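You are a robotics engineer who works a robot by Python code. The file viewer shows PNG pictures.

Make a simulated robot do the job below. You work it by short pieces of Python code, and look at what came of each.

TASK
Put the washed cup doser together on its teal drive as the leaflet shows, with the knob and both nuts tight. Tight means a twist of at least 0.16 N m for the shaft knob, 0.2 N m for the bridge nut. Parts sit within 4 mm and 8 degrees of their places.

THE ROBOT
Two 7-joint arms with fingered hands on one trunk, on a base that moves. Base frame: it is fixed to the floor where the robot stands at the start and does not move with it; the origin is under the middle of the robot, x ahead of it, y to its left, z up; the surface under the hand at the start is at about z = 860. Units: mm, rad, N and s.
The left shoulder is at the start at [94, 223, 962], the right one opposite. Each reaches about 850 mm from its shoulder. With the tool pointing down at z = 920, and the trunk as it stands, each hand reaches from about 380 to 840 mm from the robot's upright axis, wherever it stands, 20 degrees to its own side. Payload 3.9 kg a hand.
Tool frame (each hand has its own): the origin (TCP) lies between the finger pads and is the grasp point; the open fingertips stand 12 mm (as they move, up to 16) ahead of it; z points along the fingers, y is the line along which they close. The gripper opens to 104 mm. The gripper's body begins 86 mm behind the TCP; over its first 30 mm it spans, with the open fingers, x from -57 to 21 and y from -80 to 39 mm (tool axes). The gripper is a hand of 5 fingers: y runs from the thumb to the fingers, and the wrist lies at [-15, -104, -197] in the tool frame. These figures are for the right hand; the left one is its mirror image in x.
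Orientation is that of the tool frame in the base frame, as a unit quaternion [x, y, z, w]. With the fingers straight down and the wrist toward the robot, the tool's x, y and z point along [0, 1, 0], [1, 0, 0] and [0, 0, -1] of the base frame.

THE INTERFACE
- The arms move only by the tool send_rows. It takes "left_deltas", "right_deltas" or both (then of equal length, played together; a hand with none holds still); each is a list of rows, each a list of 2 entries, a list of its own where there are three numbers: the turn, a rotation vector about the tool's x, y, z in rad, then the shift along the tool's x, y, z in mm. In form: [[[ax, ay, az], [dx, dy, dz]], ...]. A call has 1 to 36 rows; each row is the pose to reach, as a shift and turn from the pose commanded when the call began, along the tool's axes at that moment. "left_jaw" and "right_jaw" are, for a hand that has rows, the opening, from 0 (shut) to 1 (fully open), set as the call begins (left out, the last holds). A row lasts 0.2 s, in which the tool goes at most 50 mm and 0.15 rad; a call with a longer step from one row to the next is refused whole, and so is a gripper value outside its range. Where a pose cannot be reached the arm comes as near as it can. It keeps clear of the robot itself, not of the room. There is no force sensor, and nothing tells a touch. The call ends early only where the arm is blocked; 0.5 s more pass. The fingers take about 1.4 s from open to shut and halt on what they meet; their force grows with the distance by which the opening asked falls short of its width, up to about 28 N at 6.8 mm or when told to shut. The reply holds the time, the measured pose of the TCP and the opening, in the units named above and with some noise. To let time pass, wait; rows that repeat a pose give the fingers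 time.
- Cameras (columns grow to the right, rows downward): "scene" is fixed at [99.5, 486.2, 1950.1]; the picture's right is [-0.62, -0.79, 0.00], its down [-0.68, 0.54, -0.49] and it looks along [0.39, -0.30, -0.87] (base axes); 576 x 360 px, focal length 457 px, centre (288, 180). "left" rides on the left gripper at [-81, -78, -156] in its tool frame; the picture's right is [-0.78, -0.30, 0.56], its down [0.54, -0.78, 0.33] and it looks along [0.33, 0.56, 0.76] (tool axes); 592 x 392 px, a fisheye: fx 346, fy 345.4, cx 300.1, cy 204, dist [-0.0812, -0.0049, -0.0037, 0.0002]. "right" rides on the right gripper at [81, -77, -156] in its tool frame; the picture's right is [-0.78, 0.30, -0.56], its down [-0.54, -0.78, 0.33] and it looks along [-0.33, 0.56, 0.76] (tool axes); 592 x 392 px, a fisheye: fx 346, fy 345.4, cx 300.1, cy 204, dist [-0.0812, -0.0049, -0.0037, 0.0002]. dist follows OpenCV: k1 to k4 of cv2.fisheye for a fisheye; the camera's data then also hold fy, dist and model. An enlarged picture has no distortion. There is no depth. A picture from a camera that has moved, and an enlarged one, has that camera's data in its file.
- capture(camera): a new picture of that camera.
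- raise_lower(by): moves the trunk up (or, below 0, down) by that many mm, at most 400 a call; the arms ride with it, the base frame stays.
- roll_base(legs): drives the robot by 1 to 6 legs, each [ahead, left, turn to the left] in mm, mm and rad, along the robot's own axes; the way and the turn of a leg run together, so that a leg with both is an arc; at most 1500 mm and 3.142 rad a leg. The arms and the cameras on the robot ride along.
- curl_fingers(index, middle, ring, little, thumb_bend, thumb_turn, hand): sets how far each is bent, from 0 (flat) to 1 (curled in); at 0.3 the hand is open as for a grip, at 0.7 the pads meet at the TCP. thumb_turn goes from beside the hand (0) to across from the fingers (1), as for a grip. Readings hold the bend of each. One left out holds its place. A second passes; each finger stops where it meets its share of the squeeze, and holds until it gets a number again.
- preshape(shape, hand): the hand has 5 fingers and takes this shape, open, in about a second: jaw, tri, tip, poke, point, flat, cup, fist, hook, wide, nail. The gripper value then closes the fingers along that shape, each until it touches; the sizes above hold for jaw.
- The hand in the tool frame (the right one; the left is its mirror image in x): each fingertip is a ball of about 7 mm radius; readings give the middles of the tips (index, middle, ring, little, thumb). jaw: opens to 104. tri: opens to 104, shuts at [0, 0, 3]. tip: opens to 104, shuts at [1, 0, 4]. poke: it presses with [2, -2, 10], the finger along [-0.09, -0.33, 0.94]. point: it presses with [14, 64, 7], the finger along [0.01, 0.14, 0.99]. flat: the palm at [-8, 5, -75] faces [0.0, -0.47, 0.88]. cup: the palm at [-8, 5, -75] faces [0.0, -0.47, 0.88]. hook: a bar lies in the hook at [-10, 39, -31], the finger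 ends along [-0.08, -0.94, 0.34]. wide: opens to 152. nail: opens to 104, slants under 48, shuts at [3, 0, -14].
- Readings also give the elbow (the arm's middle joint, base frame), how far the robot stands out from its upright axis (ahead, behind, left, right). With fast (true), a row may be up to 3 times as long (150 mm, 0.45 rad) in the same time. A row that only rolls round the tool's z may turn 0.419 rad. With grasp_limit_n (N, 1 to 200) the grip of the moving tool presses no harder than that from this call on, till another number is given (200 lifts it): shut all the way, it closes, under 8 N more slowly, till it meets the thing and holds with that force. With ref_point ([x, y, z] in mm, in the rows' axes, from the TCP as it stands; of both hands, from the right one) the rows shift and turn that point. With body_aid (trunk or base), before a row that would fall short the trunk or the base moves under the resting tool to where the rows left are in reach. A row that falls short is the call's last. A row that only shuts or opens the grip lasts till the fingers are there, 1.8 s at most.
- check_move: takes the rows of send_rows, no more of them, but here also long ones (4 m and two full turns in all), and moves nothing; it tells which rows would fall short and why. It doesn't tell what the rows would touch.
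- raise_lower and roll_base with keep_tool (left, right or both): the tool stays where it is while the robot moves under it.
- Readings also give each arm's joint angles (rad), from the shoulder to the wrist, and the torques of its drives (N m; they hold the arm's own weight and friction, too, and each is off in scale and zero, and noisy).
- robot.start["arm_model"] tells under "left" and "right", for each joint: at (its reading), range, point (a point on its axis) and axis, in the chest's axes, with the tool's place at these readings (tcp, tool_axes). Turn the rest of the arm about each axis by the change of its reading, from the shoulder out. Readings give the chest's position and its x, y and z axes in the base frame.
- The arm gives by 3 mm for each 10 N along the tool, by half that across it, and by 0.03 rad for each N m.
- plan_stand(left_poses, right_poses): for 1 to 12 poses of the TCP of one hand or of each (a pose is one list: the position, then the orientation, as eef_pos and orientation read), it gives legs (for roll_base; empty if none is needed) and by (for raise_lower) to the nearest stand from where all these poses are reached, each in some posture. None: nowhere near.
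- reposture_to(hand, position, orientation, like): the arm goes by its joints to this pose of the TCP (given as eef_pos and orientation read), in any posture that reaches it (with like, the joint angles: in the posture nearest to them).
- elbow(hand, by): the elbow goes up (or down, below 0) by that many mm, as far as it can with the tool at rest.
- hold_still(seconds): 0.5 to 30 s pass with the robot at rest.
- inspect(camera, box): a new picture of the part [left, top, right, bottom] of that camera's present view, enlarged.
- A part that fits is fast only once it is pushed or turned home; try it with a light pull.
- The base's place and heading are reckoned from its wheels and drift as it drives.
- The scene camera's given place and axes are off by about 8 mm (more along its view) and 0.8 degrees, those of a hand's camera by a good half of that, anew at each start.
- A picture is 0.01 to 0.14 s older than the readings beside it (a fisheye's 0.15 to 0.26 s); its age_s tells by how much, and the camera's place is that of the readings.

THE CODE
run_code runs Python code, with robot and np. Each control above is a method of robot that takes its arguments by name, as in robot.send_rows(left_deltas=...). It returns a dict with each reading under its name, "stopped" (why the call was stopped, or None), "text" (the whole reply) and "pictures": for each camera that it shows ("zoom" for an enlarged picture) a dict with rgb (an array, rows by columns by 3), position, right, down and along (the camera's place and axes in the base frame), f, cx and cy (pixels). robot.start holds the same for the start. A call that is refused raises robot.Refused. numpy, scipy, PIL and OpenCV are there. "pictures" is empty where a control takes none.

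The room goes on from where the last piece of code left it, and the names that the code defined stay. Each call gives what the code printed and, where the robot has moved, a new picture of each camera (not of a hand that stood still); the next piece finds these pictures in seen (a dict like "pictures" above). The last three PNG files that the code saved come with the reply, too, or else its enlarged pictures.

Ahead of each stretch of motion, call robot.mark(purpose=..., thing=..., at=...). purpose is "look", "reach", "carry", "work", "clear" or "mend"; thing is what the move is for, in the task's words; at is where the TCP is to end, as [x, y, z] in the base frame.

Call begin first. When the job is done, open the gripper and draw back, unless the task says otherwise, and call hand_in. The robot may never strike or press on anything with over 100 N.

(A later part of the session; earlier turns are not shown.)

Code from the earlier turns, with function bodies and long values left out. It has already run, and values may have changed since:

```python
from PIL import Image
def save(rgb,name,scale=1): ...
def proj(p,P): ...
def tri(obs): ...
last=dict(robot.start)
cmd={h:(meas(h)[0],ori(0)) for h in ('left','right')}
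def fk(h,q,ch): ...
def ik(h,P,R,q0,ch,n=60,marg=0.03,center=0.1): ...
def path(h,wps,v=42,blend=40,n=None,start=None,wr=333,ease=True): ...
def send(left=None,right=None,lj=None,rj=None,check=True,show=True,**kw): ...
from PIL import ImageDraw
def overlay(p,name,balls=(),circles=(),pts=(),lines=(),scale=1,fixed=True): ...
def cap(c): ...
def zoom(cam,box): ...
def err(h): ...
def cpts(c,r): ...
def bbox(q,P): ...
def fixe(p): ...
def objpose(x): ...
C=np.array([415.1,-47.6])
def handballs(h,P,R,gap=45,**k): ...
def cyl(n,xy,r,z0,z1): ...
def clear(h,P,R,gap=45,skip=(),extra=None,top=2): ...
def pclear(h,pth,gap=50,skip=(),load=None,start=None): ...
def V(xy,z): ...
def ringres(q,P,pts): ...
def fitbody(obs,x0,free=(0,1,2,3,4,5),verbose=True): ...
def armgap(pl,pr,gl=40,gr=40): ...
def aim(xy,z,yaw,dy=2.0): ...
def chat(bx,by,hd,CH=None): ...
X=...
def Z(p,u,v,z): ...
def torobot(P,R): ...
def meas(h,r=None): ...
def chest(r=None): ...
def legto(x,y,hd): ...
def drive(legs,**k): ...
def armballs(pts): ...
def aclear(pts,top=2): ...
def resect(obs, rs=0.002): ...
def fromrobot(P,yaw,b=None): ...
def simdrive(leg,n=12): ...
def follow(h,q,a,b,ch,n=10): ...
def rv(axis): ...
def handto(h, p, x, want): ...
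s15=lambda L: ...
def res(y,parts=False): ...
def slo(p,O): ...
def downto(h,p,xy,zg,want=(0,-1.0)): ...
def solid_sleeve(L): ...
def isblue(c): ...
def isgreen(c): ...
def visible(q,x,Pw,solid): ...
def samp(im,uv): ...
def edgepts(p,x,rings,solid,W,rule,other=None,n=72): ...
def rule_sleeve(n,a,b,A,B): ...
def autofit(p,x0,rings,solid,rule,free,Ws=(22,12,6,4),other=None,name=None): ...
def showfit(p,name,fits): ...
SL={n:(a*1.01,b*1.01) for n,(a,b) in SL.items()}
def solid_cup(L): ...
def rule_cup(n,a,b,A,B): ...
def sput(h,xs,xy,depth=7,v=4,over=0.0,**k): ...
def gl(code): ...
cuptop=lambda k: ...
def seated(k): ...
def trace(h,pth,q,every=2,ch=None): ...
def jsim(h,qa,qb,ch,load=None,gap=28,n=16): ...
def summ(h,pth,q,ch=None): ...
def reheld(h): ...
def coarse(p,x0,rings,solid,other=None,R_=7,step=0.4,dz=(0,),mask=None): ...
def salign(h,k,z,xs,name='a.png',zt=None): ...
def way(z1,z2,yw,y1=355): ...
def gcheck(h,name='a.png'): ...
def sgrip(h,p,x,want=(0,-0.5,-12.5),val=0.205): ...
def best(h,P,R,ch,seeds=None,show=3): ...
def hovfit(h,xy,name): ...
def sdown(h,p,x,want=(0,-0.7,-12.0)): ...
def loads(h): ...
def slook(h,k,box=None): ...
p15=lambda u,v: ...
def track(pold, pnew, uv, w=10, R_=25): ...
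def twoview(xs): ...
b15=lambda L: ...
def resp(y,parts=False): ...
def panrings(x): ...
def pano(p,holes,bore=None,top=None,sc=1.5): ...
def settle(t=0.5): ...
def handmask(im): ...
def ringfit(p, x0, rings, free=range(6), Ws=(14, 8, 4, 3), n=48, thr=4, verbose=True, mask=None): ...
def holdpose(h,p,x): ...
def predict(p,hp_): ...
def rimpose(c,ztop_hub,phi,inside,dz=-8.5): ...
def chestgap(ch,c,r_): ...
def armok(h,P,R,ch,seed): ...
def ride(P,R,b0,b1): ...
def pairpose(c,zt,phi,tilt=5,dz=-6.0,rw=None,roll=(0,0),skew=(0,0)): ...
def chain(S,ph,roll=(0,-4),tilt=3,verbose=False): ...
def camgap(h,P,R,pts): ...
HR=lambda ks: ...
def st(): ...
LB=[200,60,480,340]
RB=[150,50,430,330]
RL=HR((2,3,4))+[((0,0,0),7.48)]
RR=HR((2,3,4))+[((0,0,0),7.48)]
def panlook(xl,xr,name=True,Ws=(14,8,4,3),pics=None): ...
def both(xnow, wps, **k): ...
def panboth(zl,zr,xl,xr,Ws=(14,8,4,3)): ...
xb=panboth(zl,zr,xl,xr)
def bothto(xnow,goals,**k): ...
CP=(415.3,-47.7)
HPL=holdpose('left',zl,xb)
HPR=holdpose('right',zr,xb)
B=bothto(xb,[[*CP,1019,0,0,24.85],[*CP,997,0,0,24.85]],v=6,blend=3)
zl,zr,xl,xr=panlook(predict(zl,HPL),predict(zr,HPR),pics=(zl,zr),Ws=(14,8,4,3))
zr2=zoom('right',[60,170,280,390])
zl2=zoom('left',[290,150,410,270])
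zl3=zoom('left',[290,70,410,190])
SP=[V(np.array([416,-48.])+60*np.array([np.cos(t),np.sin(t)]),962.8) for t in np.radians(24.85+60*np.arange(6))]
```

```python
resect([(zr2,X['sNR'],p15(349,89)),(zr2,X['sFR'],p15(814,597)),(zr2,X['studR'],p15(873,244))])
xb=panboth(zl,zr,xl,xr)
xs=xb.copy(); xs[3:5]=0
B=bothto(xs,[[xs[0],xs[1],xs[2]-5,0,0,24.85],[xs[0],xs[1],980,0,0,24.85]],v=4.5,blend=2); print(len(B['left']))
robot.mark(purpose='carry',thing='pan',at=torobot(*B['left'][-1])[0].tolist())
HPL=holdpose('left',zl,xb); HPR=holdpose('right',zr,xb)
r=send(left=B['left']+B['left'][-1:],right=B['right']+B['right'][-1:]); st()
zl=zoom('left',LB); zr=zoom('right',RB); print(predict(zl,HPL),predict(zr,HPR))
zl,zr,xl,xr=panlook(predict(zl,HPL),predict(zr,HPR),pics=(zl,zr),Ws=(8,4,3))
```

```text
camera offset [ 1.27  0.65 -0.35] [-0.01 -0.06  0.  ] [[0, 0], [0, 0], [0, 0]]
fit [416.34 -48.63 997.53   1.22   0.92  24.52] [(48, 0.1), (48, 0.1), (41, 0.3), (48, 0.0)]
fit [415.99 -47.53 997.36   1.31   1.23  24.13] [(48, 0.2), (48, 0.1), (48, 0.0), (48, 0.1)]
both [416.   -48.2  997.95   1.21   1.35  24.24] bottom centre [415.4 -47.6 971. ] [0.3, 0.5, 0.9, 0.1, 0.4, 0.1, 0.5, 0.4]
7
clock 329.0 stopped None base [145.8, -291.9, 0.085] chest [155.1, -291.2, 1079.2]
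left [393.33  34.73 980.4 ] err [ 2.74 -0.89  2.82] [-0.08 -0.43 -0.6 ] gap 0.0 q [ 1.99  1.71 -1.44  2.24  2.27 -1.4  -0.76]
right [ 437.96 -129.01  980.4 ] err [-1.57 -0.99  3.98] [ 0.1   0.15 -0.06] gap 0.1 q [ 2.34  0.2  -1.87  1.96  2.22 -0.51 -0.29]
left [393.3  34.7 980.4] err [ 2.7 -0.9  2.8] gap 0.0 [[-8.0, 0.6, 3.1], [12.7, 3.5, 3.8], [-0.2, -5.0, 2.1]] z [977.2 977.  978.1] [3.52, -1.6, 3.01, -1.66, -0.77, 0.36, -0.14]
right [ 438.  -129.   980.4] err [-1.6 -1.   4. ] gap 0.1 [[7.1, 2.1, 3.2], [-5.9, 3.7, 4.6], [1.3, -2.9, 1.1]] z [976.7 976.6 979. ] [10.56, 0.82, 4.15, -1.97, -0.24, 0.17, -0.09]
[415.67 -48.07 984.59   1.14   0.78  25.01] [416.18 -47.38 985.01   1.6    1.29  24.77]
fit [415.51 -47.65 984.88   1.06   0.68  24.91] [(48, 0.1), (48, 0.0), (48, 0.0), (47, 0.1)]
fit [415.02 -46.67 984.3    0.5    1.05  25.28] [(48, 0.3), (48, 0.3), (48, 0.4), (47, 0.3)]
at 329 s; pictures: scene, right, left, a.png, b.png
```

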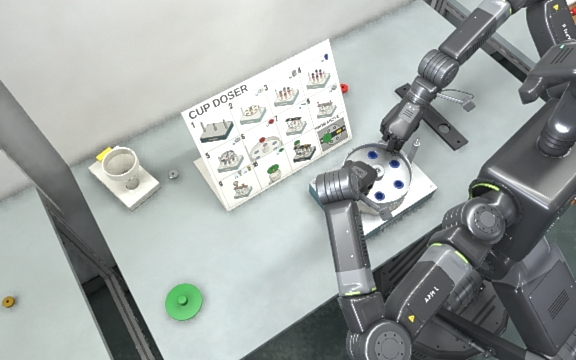

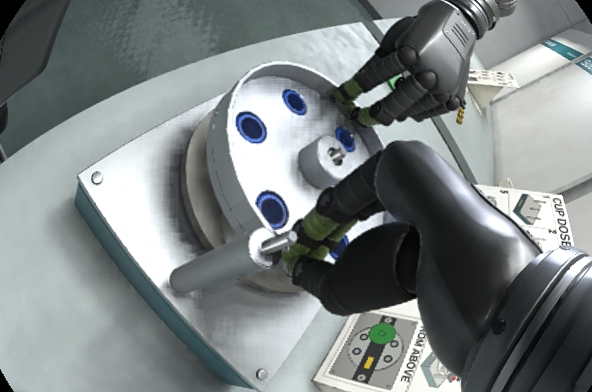

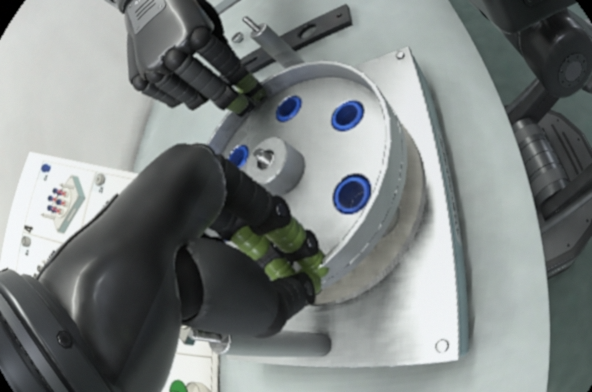

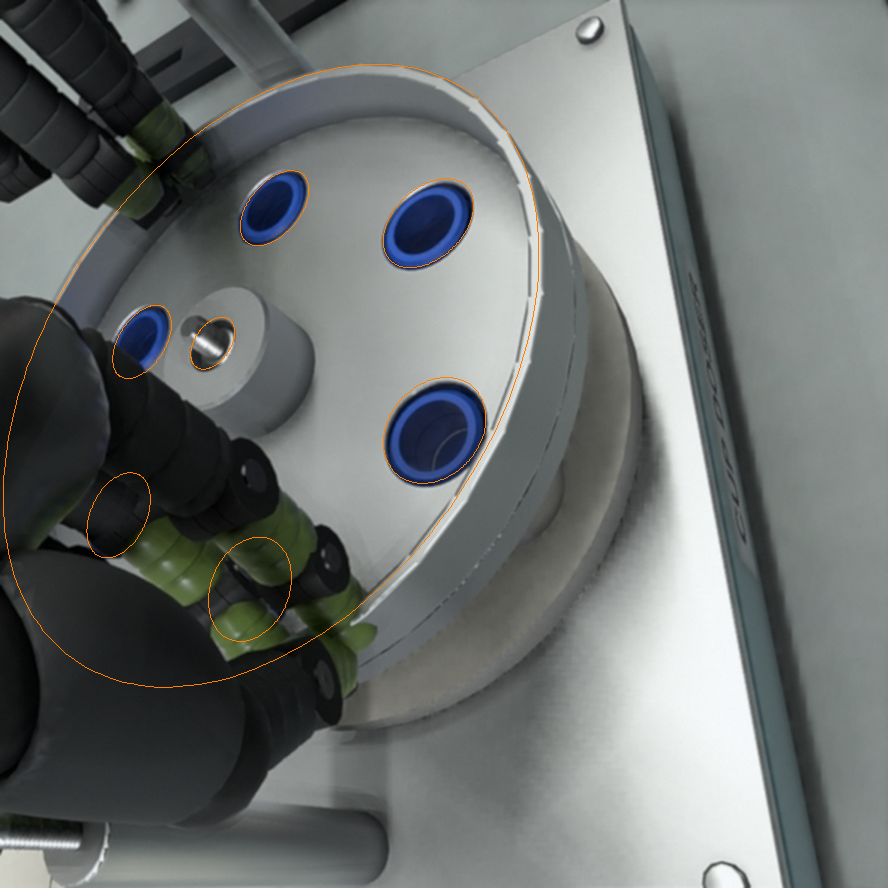

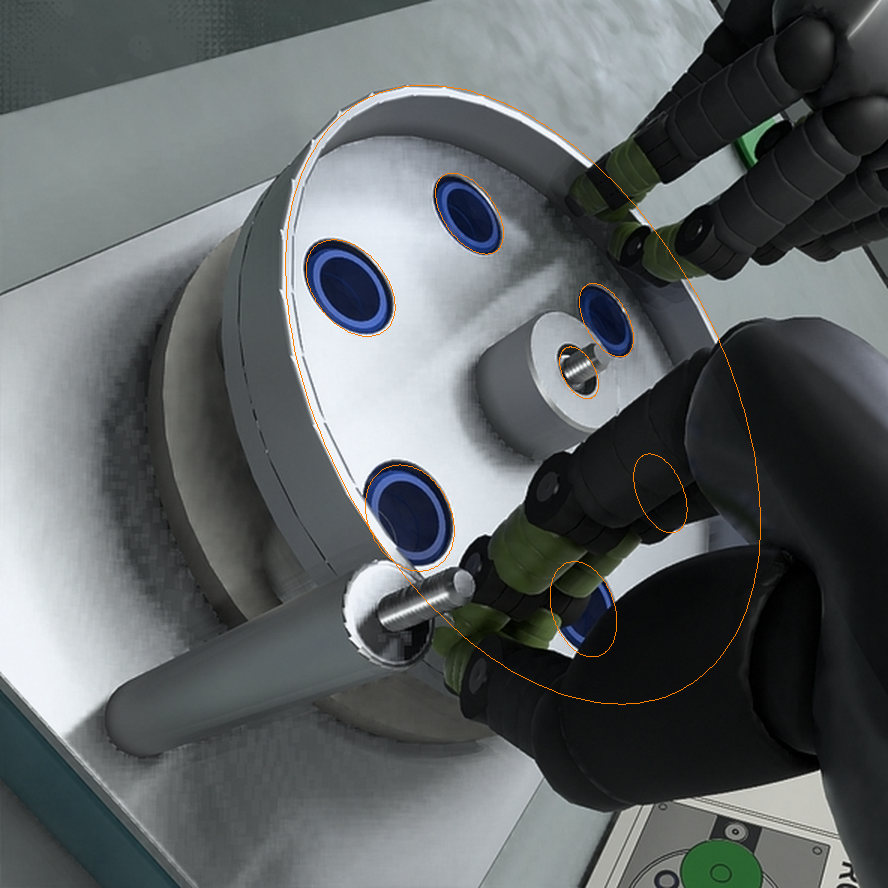

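```python
cyl('pan',C,88,954,982); cyl('panhub',C,18,960,985)
ch=chest(); q0=np.array(last['right_joint angles'])
print('q7 axis in tool',np.round(meas('right')[1].inv().apply(fk('right',q0,ch)[3][6]),2))
for sgn in (1,-1):
    q=q0.copy()
    for yaw in (np.arange(100,171,20) if sgn>0 else np.arange(100,-161,-20)):
        P,R=aim(C,1000,yaw,0.5)
        for k in range(3): q,e,pts=ik('right',P,R,q,ch,n=14,center=0)
        c,r_=handballs('right',P,R,33); cw,rw=armballs(pts)
        print(yaw,q.round(1),round(e),pts[3].round(),'cam',camgap('right',P,R,pts),'chest',chestgap(ch,c,r_),chestgap(ch,cw[:9],rw[:9]),aclear(pts,1),clear('right',P,R,40,skip=('shaft','panhub','pan'),top=1))
```

```text
q7 axis in tool [-0.   0.6  0.8]
100 [ 2.4 -0.1 -1.8  1.7  2.3 -0.6 -0.2] 0 [ 454. -441. 1271.] cam 108 chest 52 97 [(123, 'studR')] [(31.4, 's1')]
120 [ 2.2 -0.1 -1.7  1.5  2.4 -0.9 -0.6] 0 [ 486. -433. 1216.] cam 106 chest 84 133 [(135, 'studR')] [(31.6, 's2')]
140 [ 2.  -0.2 -1.6  1.3  2.4 -1.2 -0.9] 0 [ 493. -405. 1181.] cam 89 chest 125 142 [(145, 'studR')] [(32.0, 's2')]
160 [ 2.  -0.3 -1.5  1.1  2.4 -1.5 -1.3] 0 [ 484. -368. 1162.] cam 58 chest 149 133 [(139, 'studR')] [(31.4, 's2')]
100 [ 2.4 -0.1 -1.8  1.7  2.3 -0.6 -0.2] 0 [ 454. -441. 1271.] cam 108 chest 52 97 [(123, 'studR')] [(31.4, 's1')]
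80 [ 2.6 -0.2 -2.   1.8  2.3 -0.4  0.3] 0 [ 389. -425. 1329.] cam 108 chest 39 28 [(118, 'studR')] [(32.0, 's1')]
60 [ 2.9 -0.3 -2.1  1.8  2.4 -0.3  0.7] 0 [ 305. -390. 1361.] cam 108 chest 40 -53 [(120, 'studR')] [(31.6, 's1')]
40 [ 2.9 -0.3 -2.   1.8  2.1 -0.6  1.3] 0 [ 307. -381. 1357.] cam 108 chest 33 -55 [(131, 'studR')] [(31.4, 's0')]
20 [ 2.8 -0.4 -1.8  1.7  2.  -0.9  1.7] 0 [ 319. -363. 1343.] cam 108 chest 31 -54 [(147, 'studR')] [(32.0, 's0')]
0 [ 2.4 -0.4 -1.6  1.6  1.7 -1.6  2.1] 37 [ 411. -355. 1273.] cam 116 chest 41 27 [(156, 'studR')] [(31.6, 's0')]
-20 [ 2.1 -0.4 -1.4  1.6  1.5 -2.   2.3] 45 [ 462. -351. 1195.] cam 147 chest 70 41 [(129, 'studR')] [(31.4, 's5')]
-40 [ 2.2 -0.4 -1.5  1.5  1.7 -2.   2.6] 64 [ 450. -352. 1217.] cam 154 chest 104 52 [(140, 'studR')] [(32.0, 's5')]
-60 [ 2.2 -0.4 -1.5  1.4  1.9 -2.   2.9] 79 [ 444. -352. 1228.] cam 152 chest 124 67 [(146, 'studR')] [(31.6, 's5')]
-80 [ 2.3 -0.4 -1.6  1.3  2.2 -2.   3. ] 95 [ 435. -353. 1242.] cam 132 chest 125 75 [(158, 'table')] [(31.4, 's4')]
-100 [ 2.4 -0.4 -1.8  1.1  2.5 -2.   3. ] 128 [ 419. -355. 1265.] cam 117 chest 124 55 [(158, 'table')] [(32.0, 's4')]
-120 [ 2.5 -0.4 -2.1  1.1  2.8 -2.   3. ] 167 [ 401. -358. 1285.] cam 116 chest 129 35 [(158, 'table')] [(31.6, 's4')]
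-140 [ 2.4 -0.4 -2.2  1.   2.8 -1.8  3. ] 218 [ 419. -358. 1267.] cam 76 chest 141 55 [(136, 'leaf')] [(31.4, 's3')]
-160 [ 2.3 -0.4 -2.3  0.8  2.8 -1.9  3. ] 292 [ 447. -357. 1227.] cam 110 chest 146 89 [(70, 'leaf')] [(32.0, 's3')]
at 329 s; pictures: none, as the robot has not moved
```

```python
def yawrange(h,xy,zz,ch,y0,seed,step=15,verbose=False):
    P,R=aim(xy,zz,y0,0.5); q0,e,pts=ik(h,P,R,seed,ch,n=50)
    if e>2: return None
    out=[]
    for sgn in (1,-1):
        q=q0.copy(); y=y0
        while abs(y-y0)<300:
            P,R=aim(xy,zz,y+sgn*step,0.5); q2,e,pts=ik(h,P,R,q,ch,n=18,center=0.03)
            c,r_=handballs(h,P,R,33); cw,rw=armballs(pts); g=min(chestgap(ch,c,r_),chestgap(ch,cw[:9],rw[:9])); cg=camgap(h,P,R,pts); ac=aclear(pts,1)[0]
            if verbose: print(y+sgn*step,q2.round(1),round(e),pts[3].round(),g,cg,ac)
            if e>2 or g<15 or cg<42 or ac[0]<15: break
            y+=sgn*step; q=q2
        out.append(y)
    return out
SDR=[1.5,1.2,-1.3,1.9,1.7,-0.9,0.3]
for S in [(0,0,0),(0,-60,0),(0,-120,0),(40,0,0),(60,-60,10),(60,-120,20),(60,-180,20),(0,60,0),(60,0,15),(122,-189,23),(100,-150,35)]:
    ch=chat(*S); o=[yawrange('right',p,zz,ch,S[2]+45,SDR) for p,zz in ((C,1000),(X['studR'][:2],1035),(X['studL'][:2],1035))]
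    k=[round(ik('right',*aim(p,876,y),SDR,ch,n=50)[1]) for p,y in ((X['red'][:2],50),((498,-370),86),(X['nutR'][:2],20))]
    print(S,o,k)
```

```text
(0, 0, 0) [[135, -120], [120, -120], [135, -90]] [3, 0, 0]
(0, -60, 0) [[135, -120], [135, -120], [135, -45]] [0, 0, 0]
(0, -120, 0) [[135, -105], [135, -120], [135, -15]] [0, 0, 0]
(40, 0, 0) [[135, -120], [135, -120], [135, -105]] [0, 0, 0]
(60, -60, 10) [[160, -95], [145, 40], [160, -95]] [0, 0, 0]
(60, -120, 20) [[170, -85], [155, 65], [155, -85]] [0, 0, 0]
(60, -180, 20) [[155, -85], [170, 35], [155, -40]] [0, 0, 0]
(0, 60, 0) [[135, -120], [120, -120], [135, -120]] [17, 0, 0]
(60, 0, 15) [[150, 60], [135, 60], [150, -90]] [0, 0, 0]
(122, -189, 23) [[173, 38], None, [173, -37]] [0, 0, 0]
(100, -150, 35) [None, None, [170, -70]] [0, 0, 0]
at 329 s; pictures: none, as the robot has not moved
```

```python
DL=fromrobot([430,220,1078],-70); DRr=fromrobot([550,-300,1050],55); print(DL[0],DRr[0])
pl_,pr_=[],[]
for h,L,D in (('left',pl_,DL),('right',pr_,DRr)):
    p0,R0=cmd[h]; w=(p0+[0,0,3],R0); L+=[w]*3+path(h,[(p0+[0,0,88 if h=='left' else 70],R0),D],start=w,blend=25,v=45)
    print(summ(h,L,last[h+'_joint angles'])); pclear(h,L,25,skip=('pan',))
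armgap(pl_,pr_,25,25)
robot.mark(purpose='clear',thing='pan',at=torobot(*DRr)[0].tolist())
r=send(left=pl_[:3],right=pr_[:3],lj=0.22,rj=0.22,show=False); st()
```

```text
[ 546.12  -36.37 1078.  ] [ 707.12 -545.17 1050.  ]
(array([ 2.06,  1.08, -1.37,  1.79,  2.13, -1.43, -0.39]), array([ 300.,  227., 1138.]), 0, (119, 'pan', 11), np.float64(1.57))
left 12 rows, clear [(6.6, 's1', 0), (13.0, 'studL', 0), (13.6, 'sc1', 0), (25.1, 'postL', 3)]
(array([ 2.36,  0.95, -2.03,  1.36,  2.28, -1.2 , -0.64]), array([ 390., -751., 1191.]), 0, (120, 'studR', 0), np.float64(1.2))
right 18 rows, clear [(5.2, 's4', 0), (12.2, 'sc4', 0), (17.4, 's5', 0), (22.6, 'postR', 3)]
hands apart (89, 0) 18
left [394.1  34.5 979.7] err [ 3.5 -1.1 -0.9] gap 16.9 [[-9.5, 15.7, 4.4], [12.8, 16.7, 3.9], [0.3, -18.3, 3.9]] z [975.8 976.6 975.1] [4.74, -2.52, 3.92, -1.67, 0.45, 0.82, -0.09]
right [ 439.5 -129.7  980. ] err [-0.1 -1.7  0.6] gap 18.3 [[8.7, 17.0, 3.9], [-6.2, 17.9, 4.1], [0.4, -18.2, 2.5]] z [976.4 977.7 976.3] [12.94, 3.14, 6.84, -3.93, -0.15, 0.95, -0.07]
at 330 s; pictures: scene, right, left
```

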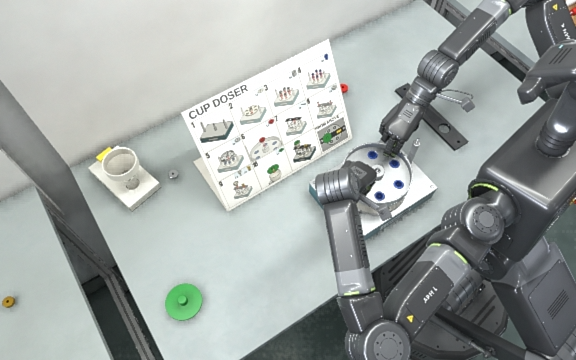

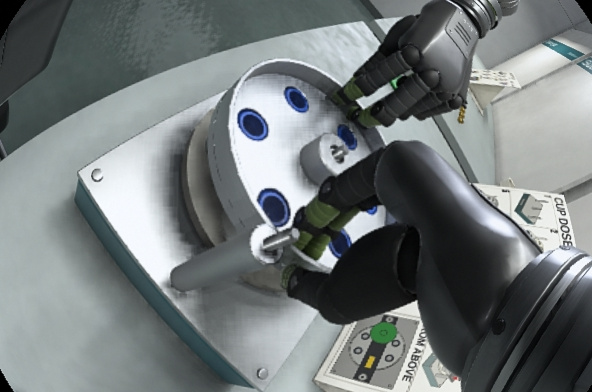

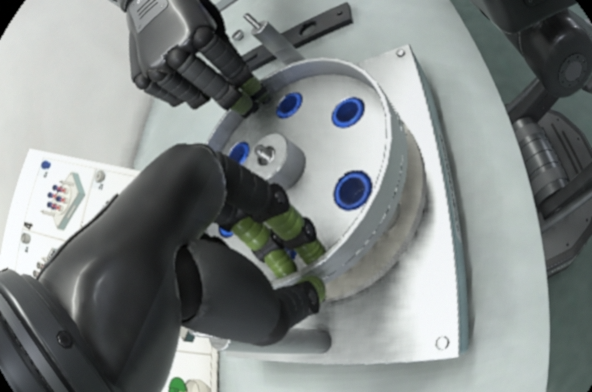

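```python
zl=zoom('left',LB); zr=zoom('right',RB); xb=panboth(zl,zr,xl,xr,Ws=(8,4,3))
za=zoom('left',[235,120,315,200]); zb=zoom('right',[290,115,370,195]); save(za['rgb'],'a.png',1.5); save(zb['rgb'],'b.png',1.5)
r=send(left=pl_[3:],right=pr_[3:])
leg=legto(40,-20,0); simdrive(leg); print(leg)
```

```text
fit [415.71 -48.19 984.07   0.8    1.16  24.54] [(48, 0.0), (48, 0.1), (47, 0.2), (48, 0.1)]
fit [414.77 -46.47 984.63   0.59   0.43  25.21] [(48, 0.0), (48, 0.0), (48, 0.1), (48, 0.1)]
both [414.93 -47.28 985.16   0.77   0.51  24.94] bottom centre [414.7 -46.9 958.2] [1.0, 0.3, 0.8, 0.3, 0.6, 0.1, 0.6, 0.6]
clock 334.4 stopped None base [145.8, -291.8, 0.085] chest [155.2, -291.9, 1082.8]
left [ 547.83  -41.19 1077.4 ] err [ 1.7  -4.82 -0.6 ] [ 0.02 -0.11 -0.52] gap 22.1 q [ 2.12  1.08 -1.46  1.8   2.15 -1.39 -0.4 ]
right [ 707.14 -544.75 1050.8 ] err [0.02 0.42 0.8 ] [ 0.11 -0.03  0.22] gap 20.5 q [ 2.35  0.96 -2.02  1.37  2.28 -1.2  -0.64]
end [ 40. -20.   0.] [((25, np.float64(0.0)), ('chest', 'table')), ((76, np.float64(0.73)), ('lefthand', 'studL')), ((83, np.float64(0.64)), ('lefthand', 'postL')), ((90, np.float64(0.27)), ('lefthand', 'pan')), ((96, np.float64(0.0)), ('chest', 'drive')), ((109, np.float64(0.0)), ('lefthand', 'leaf'))]
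[-84.19678613058109, 273.43517034995983, -0.07966685335687232]
at 334 s; pictures: scene, right, left, a.png, b.png
```

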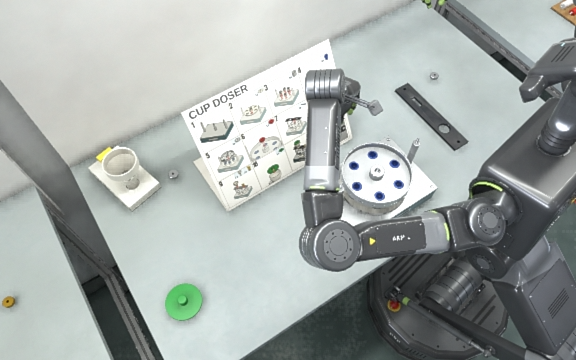

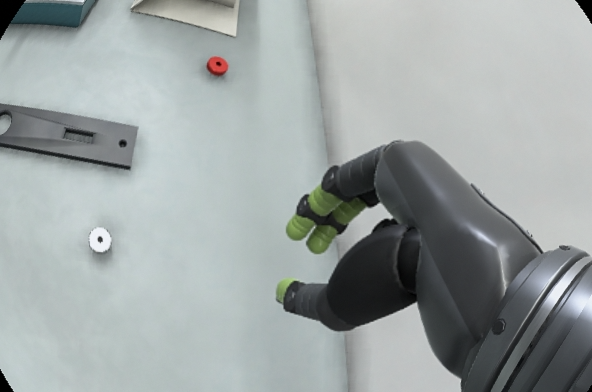

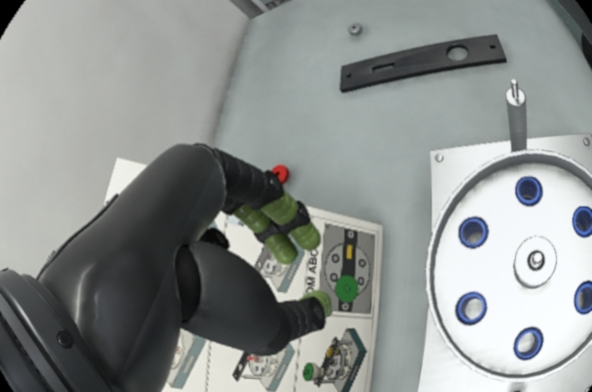

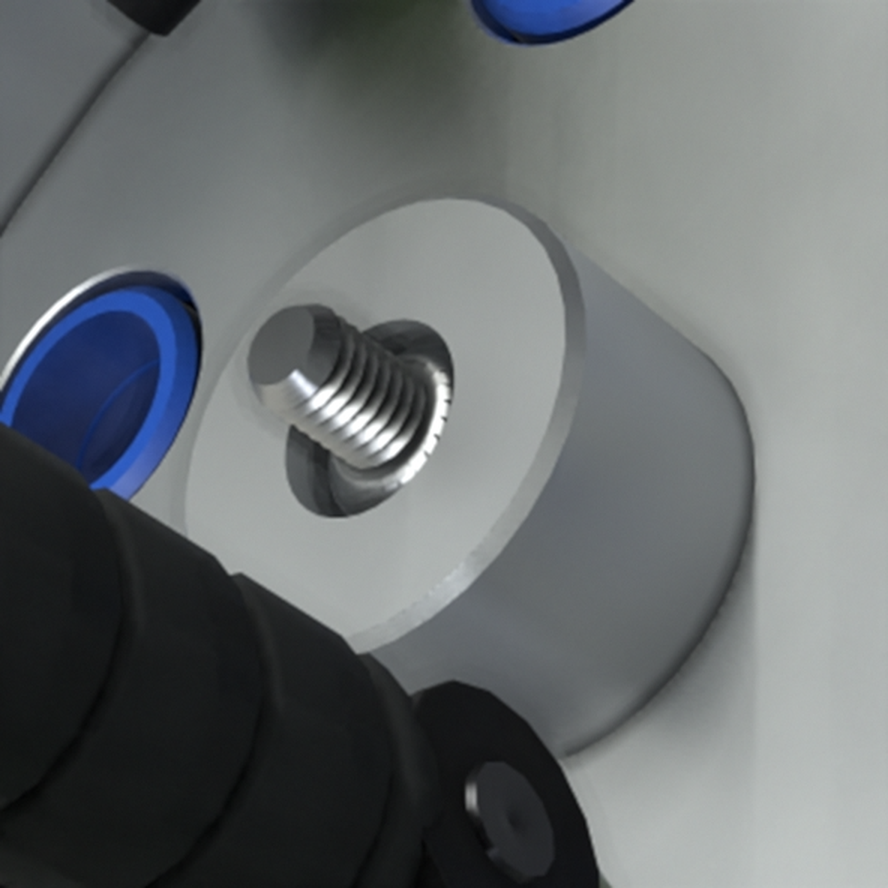

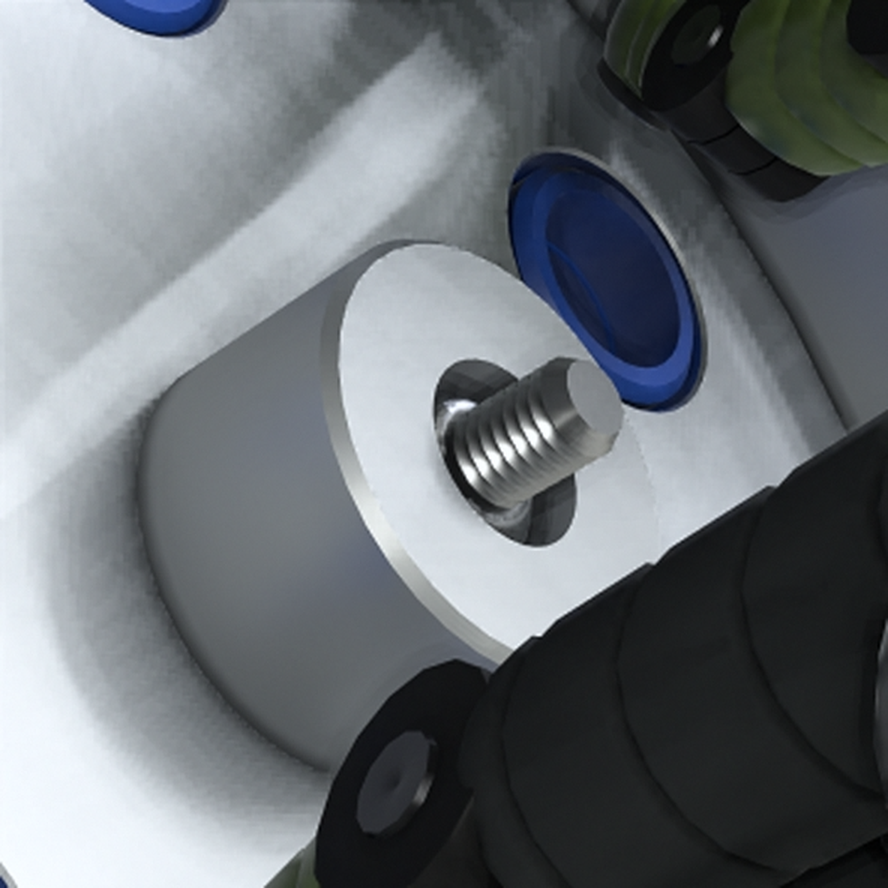

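```python
print(tri([(fixe(za),*p15(281,345)),(fixe(zb),*p15(594,394))]),tri([(fixe(za),*p15(369,418)),(fixe(zb),*p15(506,452))]))
zk=zoom('right',[187,36,247,96]); zn=zoom('right',[70,210,130,270]); zb1=zoom('right',[0,60,150,210])
save(zk['rgb'],'a.png',1.5); save(zn['rgb'],'b.png',1.5); save(zb1['rgb'],'c.png',1.5)
```

```text
(array([413.68, -47.37, 994.9 ]), [0.29, 0.29]) (array([414.12, -46.87, 985.53]), [0.37, 0.37])
at 334 s; pictures: a.png, b.png, c.png
```

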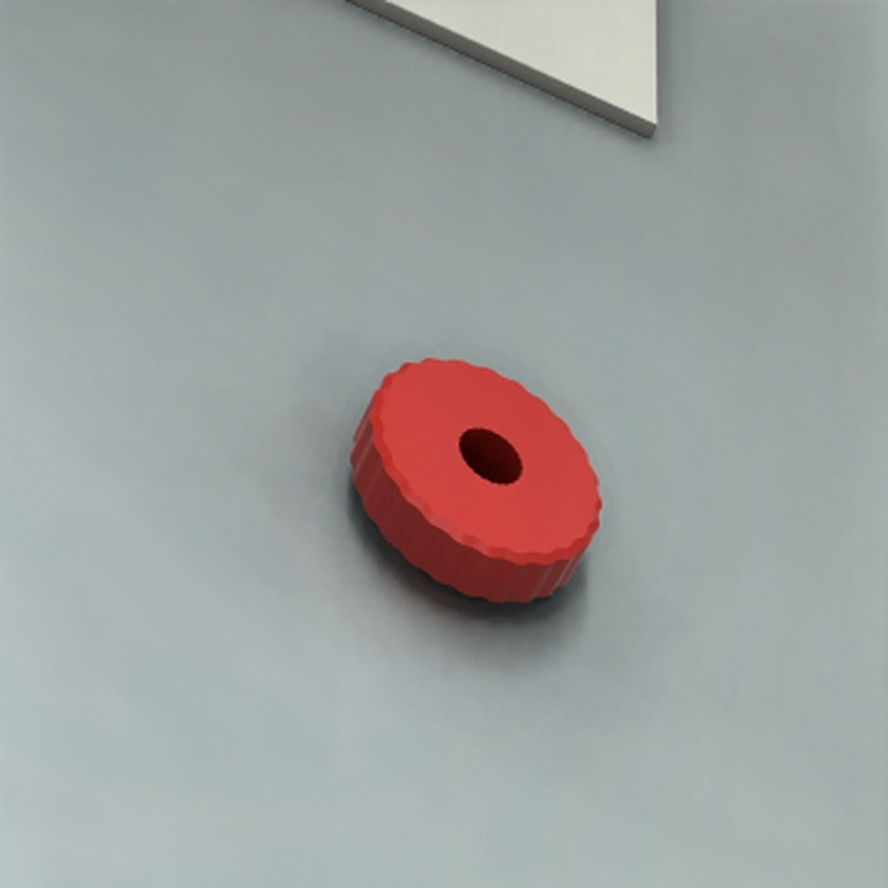

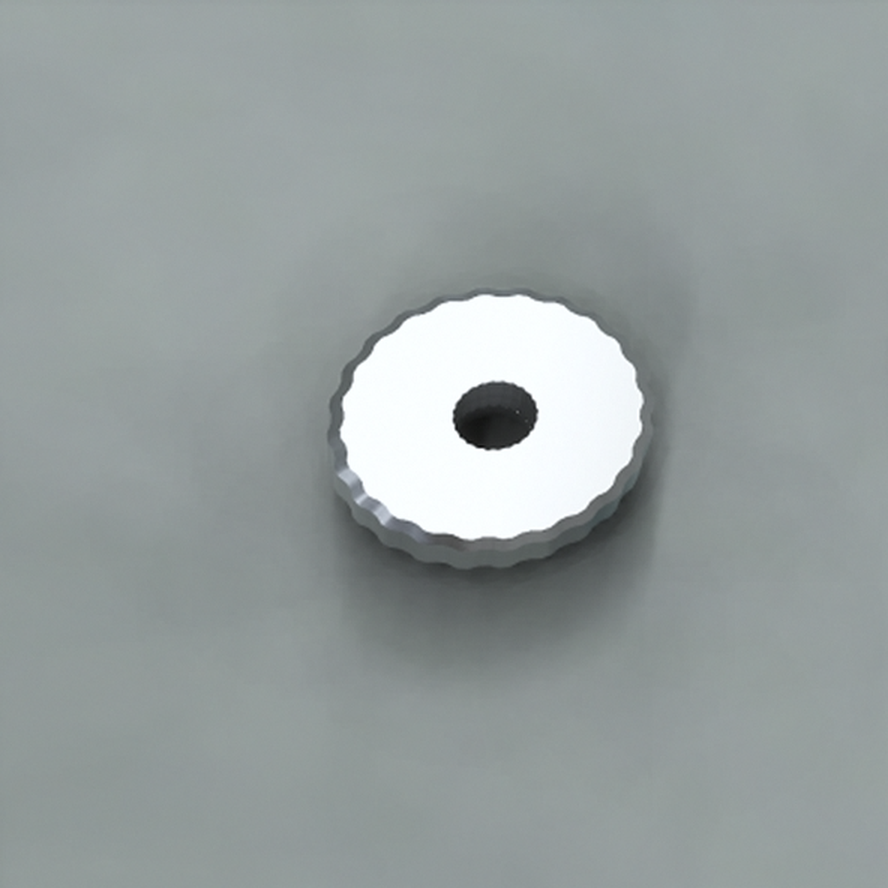

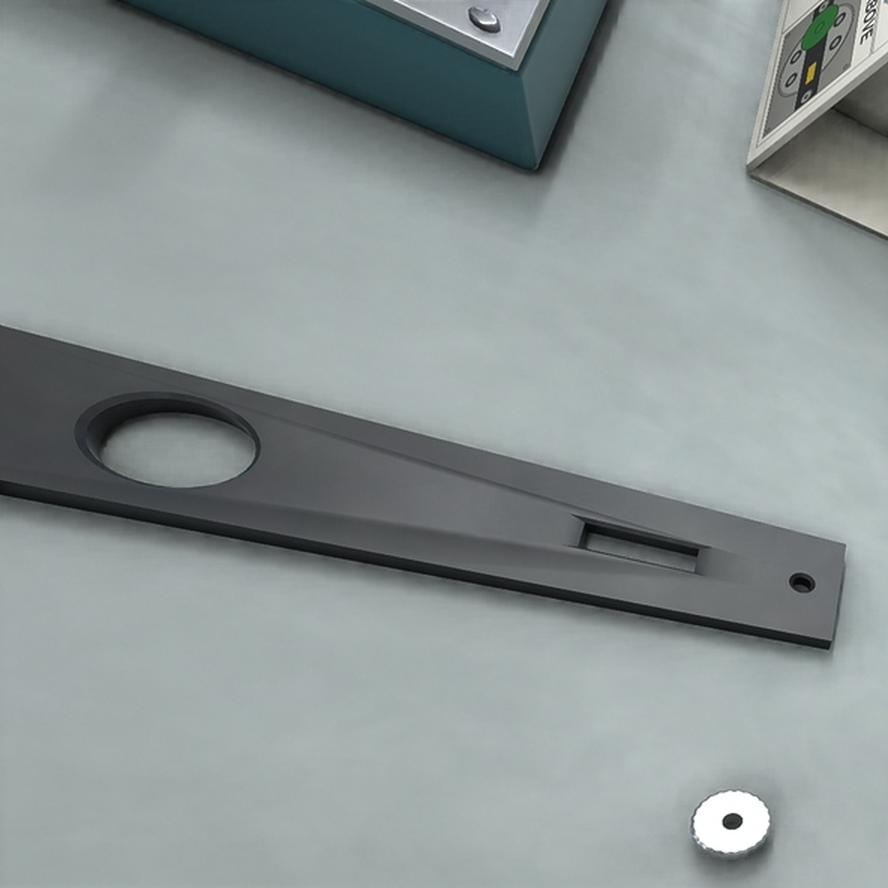

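```python
zk2=zoom('left',[251,144,311,204]); zn2=zoom('left',[325,0,385,60]); zb2=zoom('left',[330,0,520,190])
save(zk2['rgb'],'a.png',1.5); save(zn2['rgb'],'b.png',1.5); save(zb2['rgb'],'c.png',1.5)
```

```text
at 334 s; pictures: a.png, b.png, c.png
```

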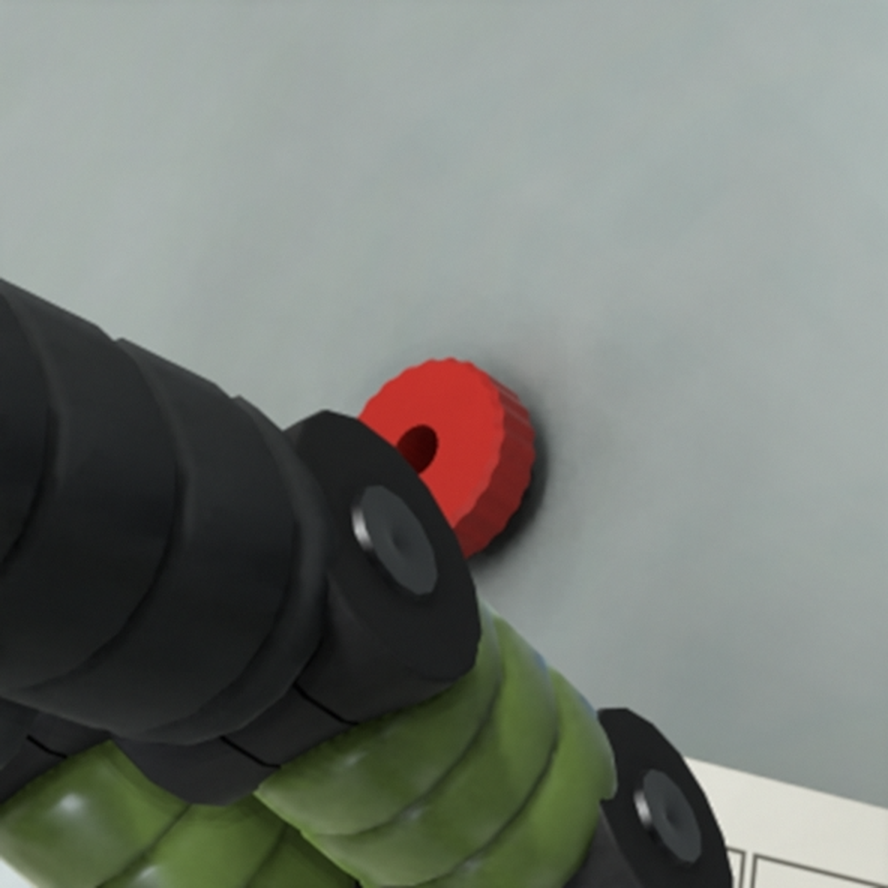

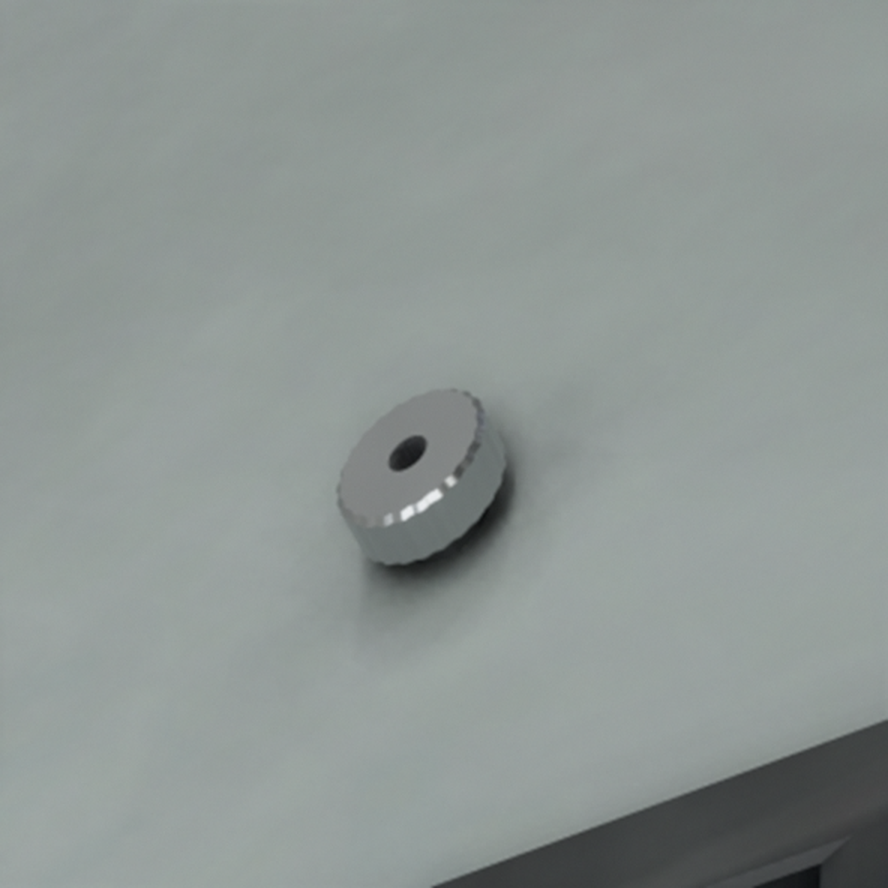

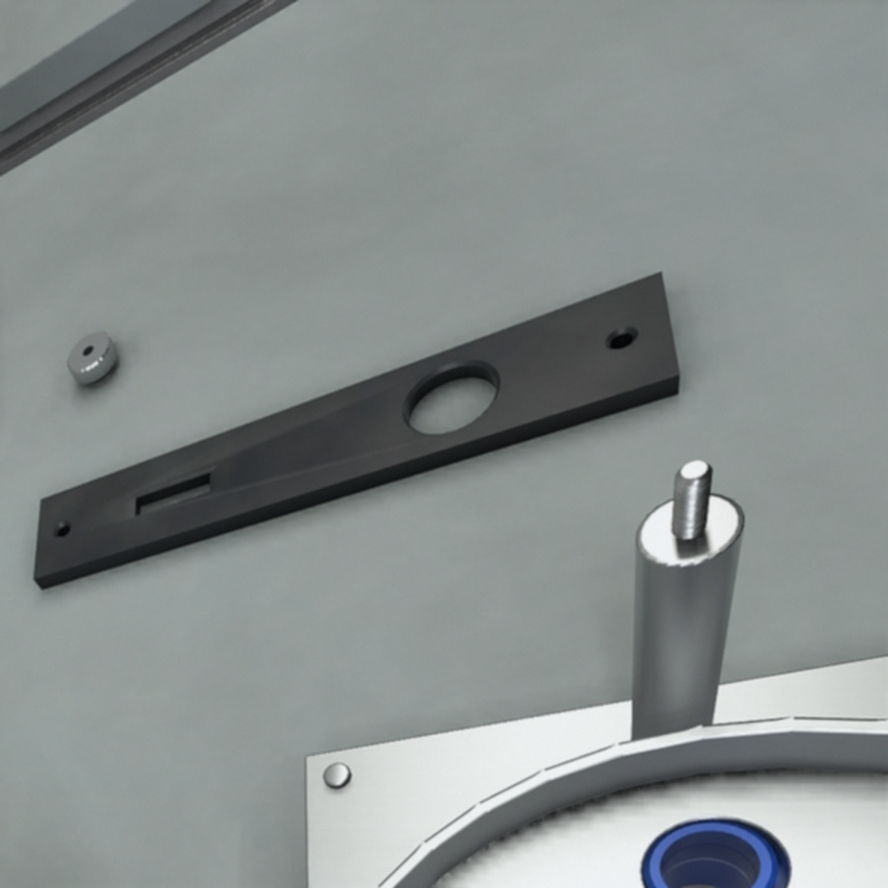

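```python
def T2(a,ua,b,ub): x,e=tri([(fixe(a),*p15(*ua)),(fixe(b),*p15(*ub))]); return x.round(1),e
print('knob',T2(zk,(490,455),zk2,(416,450)),'nut',T2(zn,(495,414),zn2,(407,453)),'sFR',T2(zb1,(485,17),zb2,(337,774)),X['sFR'])
print('hole2',T2(zb1,(801,582),zb2,(62,528)),'corner+y',T2(zb1,(845,544),zb2,(34,578)),'corner-y',T2(zb1,(831,640),zb2,(41,498)))
for n,p,L in (('r',zb1,[(845,544),(831,640),(801,582),(75,437),(261,447),(160,393),(175,487),(580,517),(711,547),(703,575),(567,546),(0,325),(0,482),(830,651)]),('l',zb2,[(34,578),(41,498),(661,272),(679,375),(622,338),(62,528),(679,394)])):
    print(n,[Z(p,*p15(*u),869.3)[:2].round(1).tolist() for u in L])
# sizes of knob and nut
kx,_=fitbody([(zk,(0,0,0),4.3,b15([458,523,426,485])),(zk,(0,0,-1),16.5,b15([369,602,357,564]))],[734,-232,874.3,0,0,0],free=(0,1))
for zz in (-9,-10,-11,-12): print(zz,bbox(fixe(zk),cpts(kx[:3]+[0,0,zz],16.5))*1.5)
nx,_=fitbody([(zn,(0,0,0),3.3,b15([453,538,381,450])),(zn,(0,0,-1),13,b15([329,654,288,551]))],[595,-491,875.4,0,0,0],free=(0,1))
for zz in (-8,-9,-10,-11): print(zz,bbox(fixe(zn2),cpts(Z(zn2,*p15(407,453),875.4)+[0,0,zz],12.7))*1.5)
```

```text
knob (array([ 734. , -234.3,  874.8]), [0.74, 0.74]) nut (array([ 595.1, -493.3,  875.3]), [0.82, 0.82]) sFR (array([ 492.4, -179.4,  916.6]), [1.01, 1.01]) [ 493.25 -178.03  915.58]
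hole2 (array([ 613.9, -382.3,  870.7]), [0.62, 0.62]) corner+y (array([ 630.8, -357.9,  869.9]), [0.87, 0.87]) corner-y (array([ 626.4, -409.1,  870.3]), [0.92, 0.92])
r [[631.7, -357.1], [627.4, -408.3], [614.6, -381.3], [421.5, -371.8], [456.2, -363.2], [433.1, -350.1], [442.4, -383.6], [537.9, -368.2], [580.7, -371.4], [578.9, -385.6], [535.6, -382.2], [401.0, -337.4], [412.7, -391.1], [627.2, -413.8]]
l [[630.1, -358.5], [625.9, -410.2], [361.9, -386.8], [366.4, -335.2], [378.6, -362.5], [613.9, -383.8], [368.1, -326.7]]
fit [ 735.12 -233.24  874.3     0.      0.      0.  ] res [[1, -1, 1, -1], [-1, 2, -2, 2]]
-9 [346.93 581.97 395.31 604.73]
-10 [344.47 579.22 400.32 609.42]
-11 [342.02 576.48 405.32 614.1 ]
-12 [339.57 573.74 410.3  618.76]
fit [ 595.97 -493.22  875.4     0.      0.      0.  ] res [[1, 0, 0, -1], [-1, 0, 0, 1]]
-8 [356.1  500.64 424.08 557.91]
-9 [358.7  503.09 428.86 562.51]
-10 [361.28 505.53 433.63 567.09]
-11 [363.86 507.97 438.38 571.65]
at 334 s; pictures: none, as the robot has not moved
```

```python
robot.mark(purpose='reach',thing='red shaft knob',at=[600,-320,1050])
r=drive([leg])
pl=cap('left'); pr=cap('right')
overlay(pl,'a.png',pts=[X[k] for k in ('sFL','sNL','sNR','sFR','studL','studR','shaft')],scale=2)
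overlay(pr,'b.png',pts=[X[k] for k in ('sFL','sNL','sNR','sFR','studL','studR','shaft','red','brhole2','footR')],scale=2)
```

```text
clock 336.8 stopped None base [53.9, -26.4, 0.009] chest [58.1, -23.6, 1082.0]
left [ 471.    197.42 1076.2 ] err [-2.7  -0.15 -1.8 ] [-0.09 -0.13 -0.48] gap 22.1 q [ 2.12  1.08 -1.46  1.8   2.15 -1.39 -0.4 ]
right [ 590.75 -317.42 1052.  ] err [-4.85  4.56  2.  ] [-0.03 -0.11  0.04] gap 20.5 q [ 2.35  0.96 -2.02  1.37  2.28 -1.2  -0.64]
[ 44.51 -23.91   0.21]
at 337 s; pictures: scene, right, left, a.png, b.png
```

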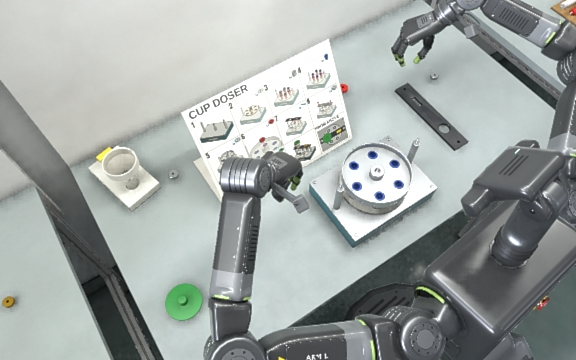

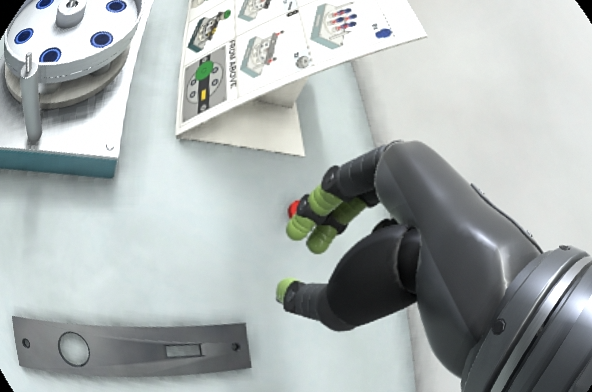

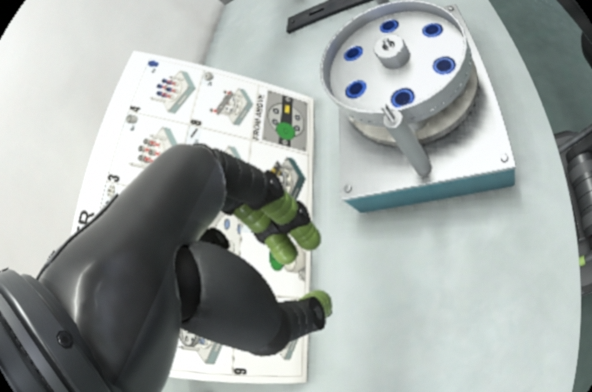

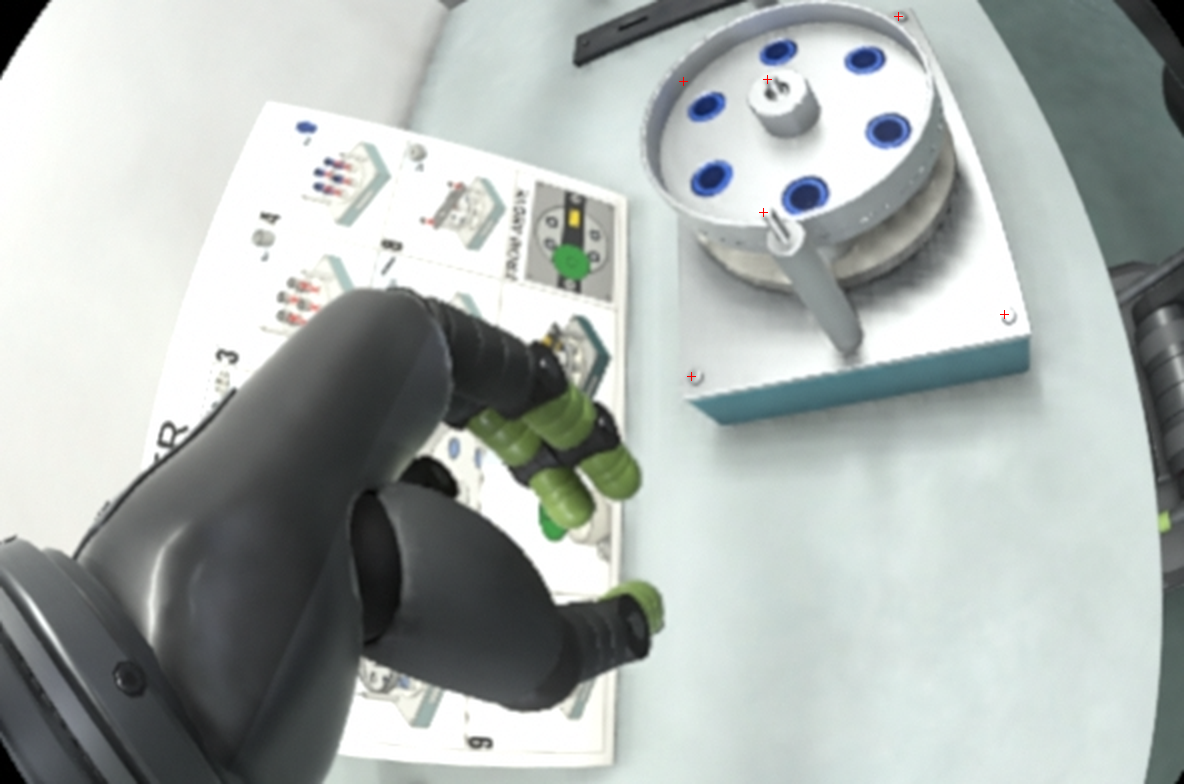

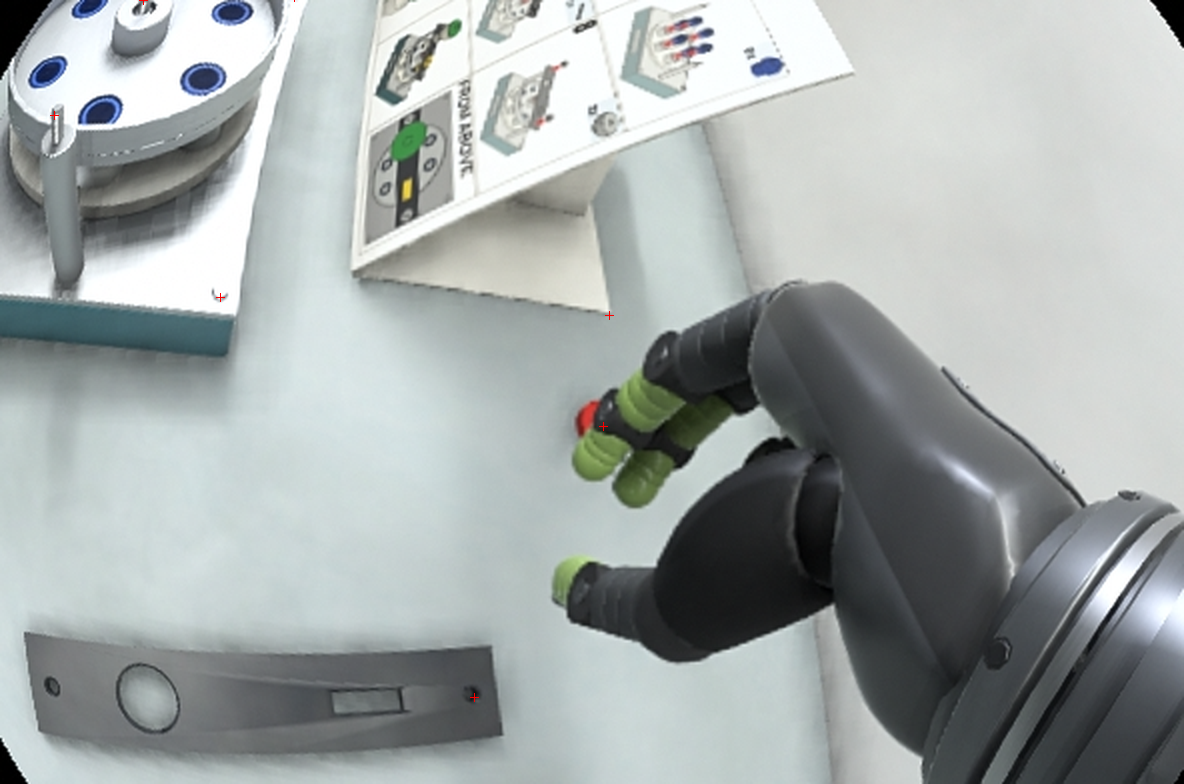

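```python
r=settle(0.5); print(err('left'),err('right'))
za=zoom('left',[320,0,530,210]); zb=zoom('right',[0,0,190,190]); zc=zoom('right',[0,200,260,392])
overlay(za,'a.png',pts=[X[k] for k in ('sFL','sNL','sNR','studL','shaft')],scale=1.5)
overlay(zb,'b.png',pts=[X[k] for k in ('sFL','sFR','studR','shaft')],scale=1.5)
overlay(zc,'c.png',pts=[X[k] for k in ('brhole','brhole2','brround')],scale=1.5)
```

```text
[-2.6  -0.85 -0.8 ] [-4.85  4.56  1.2 ]
at 337 s; pictures: scene, a.png, b.png, c.png
```

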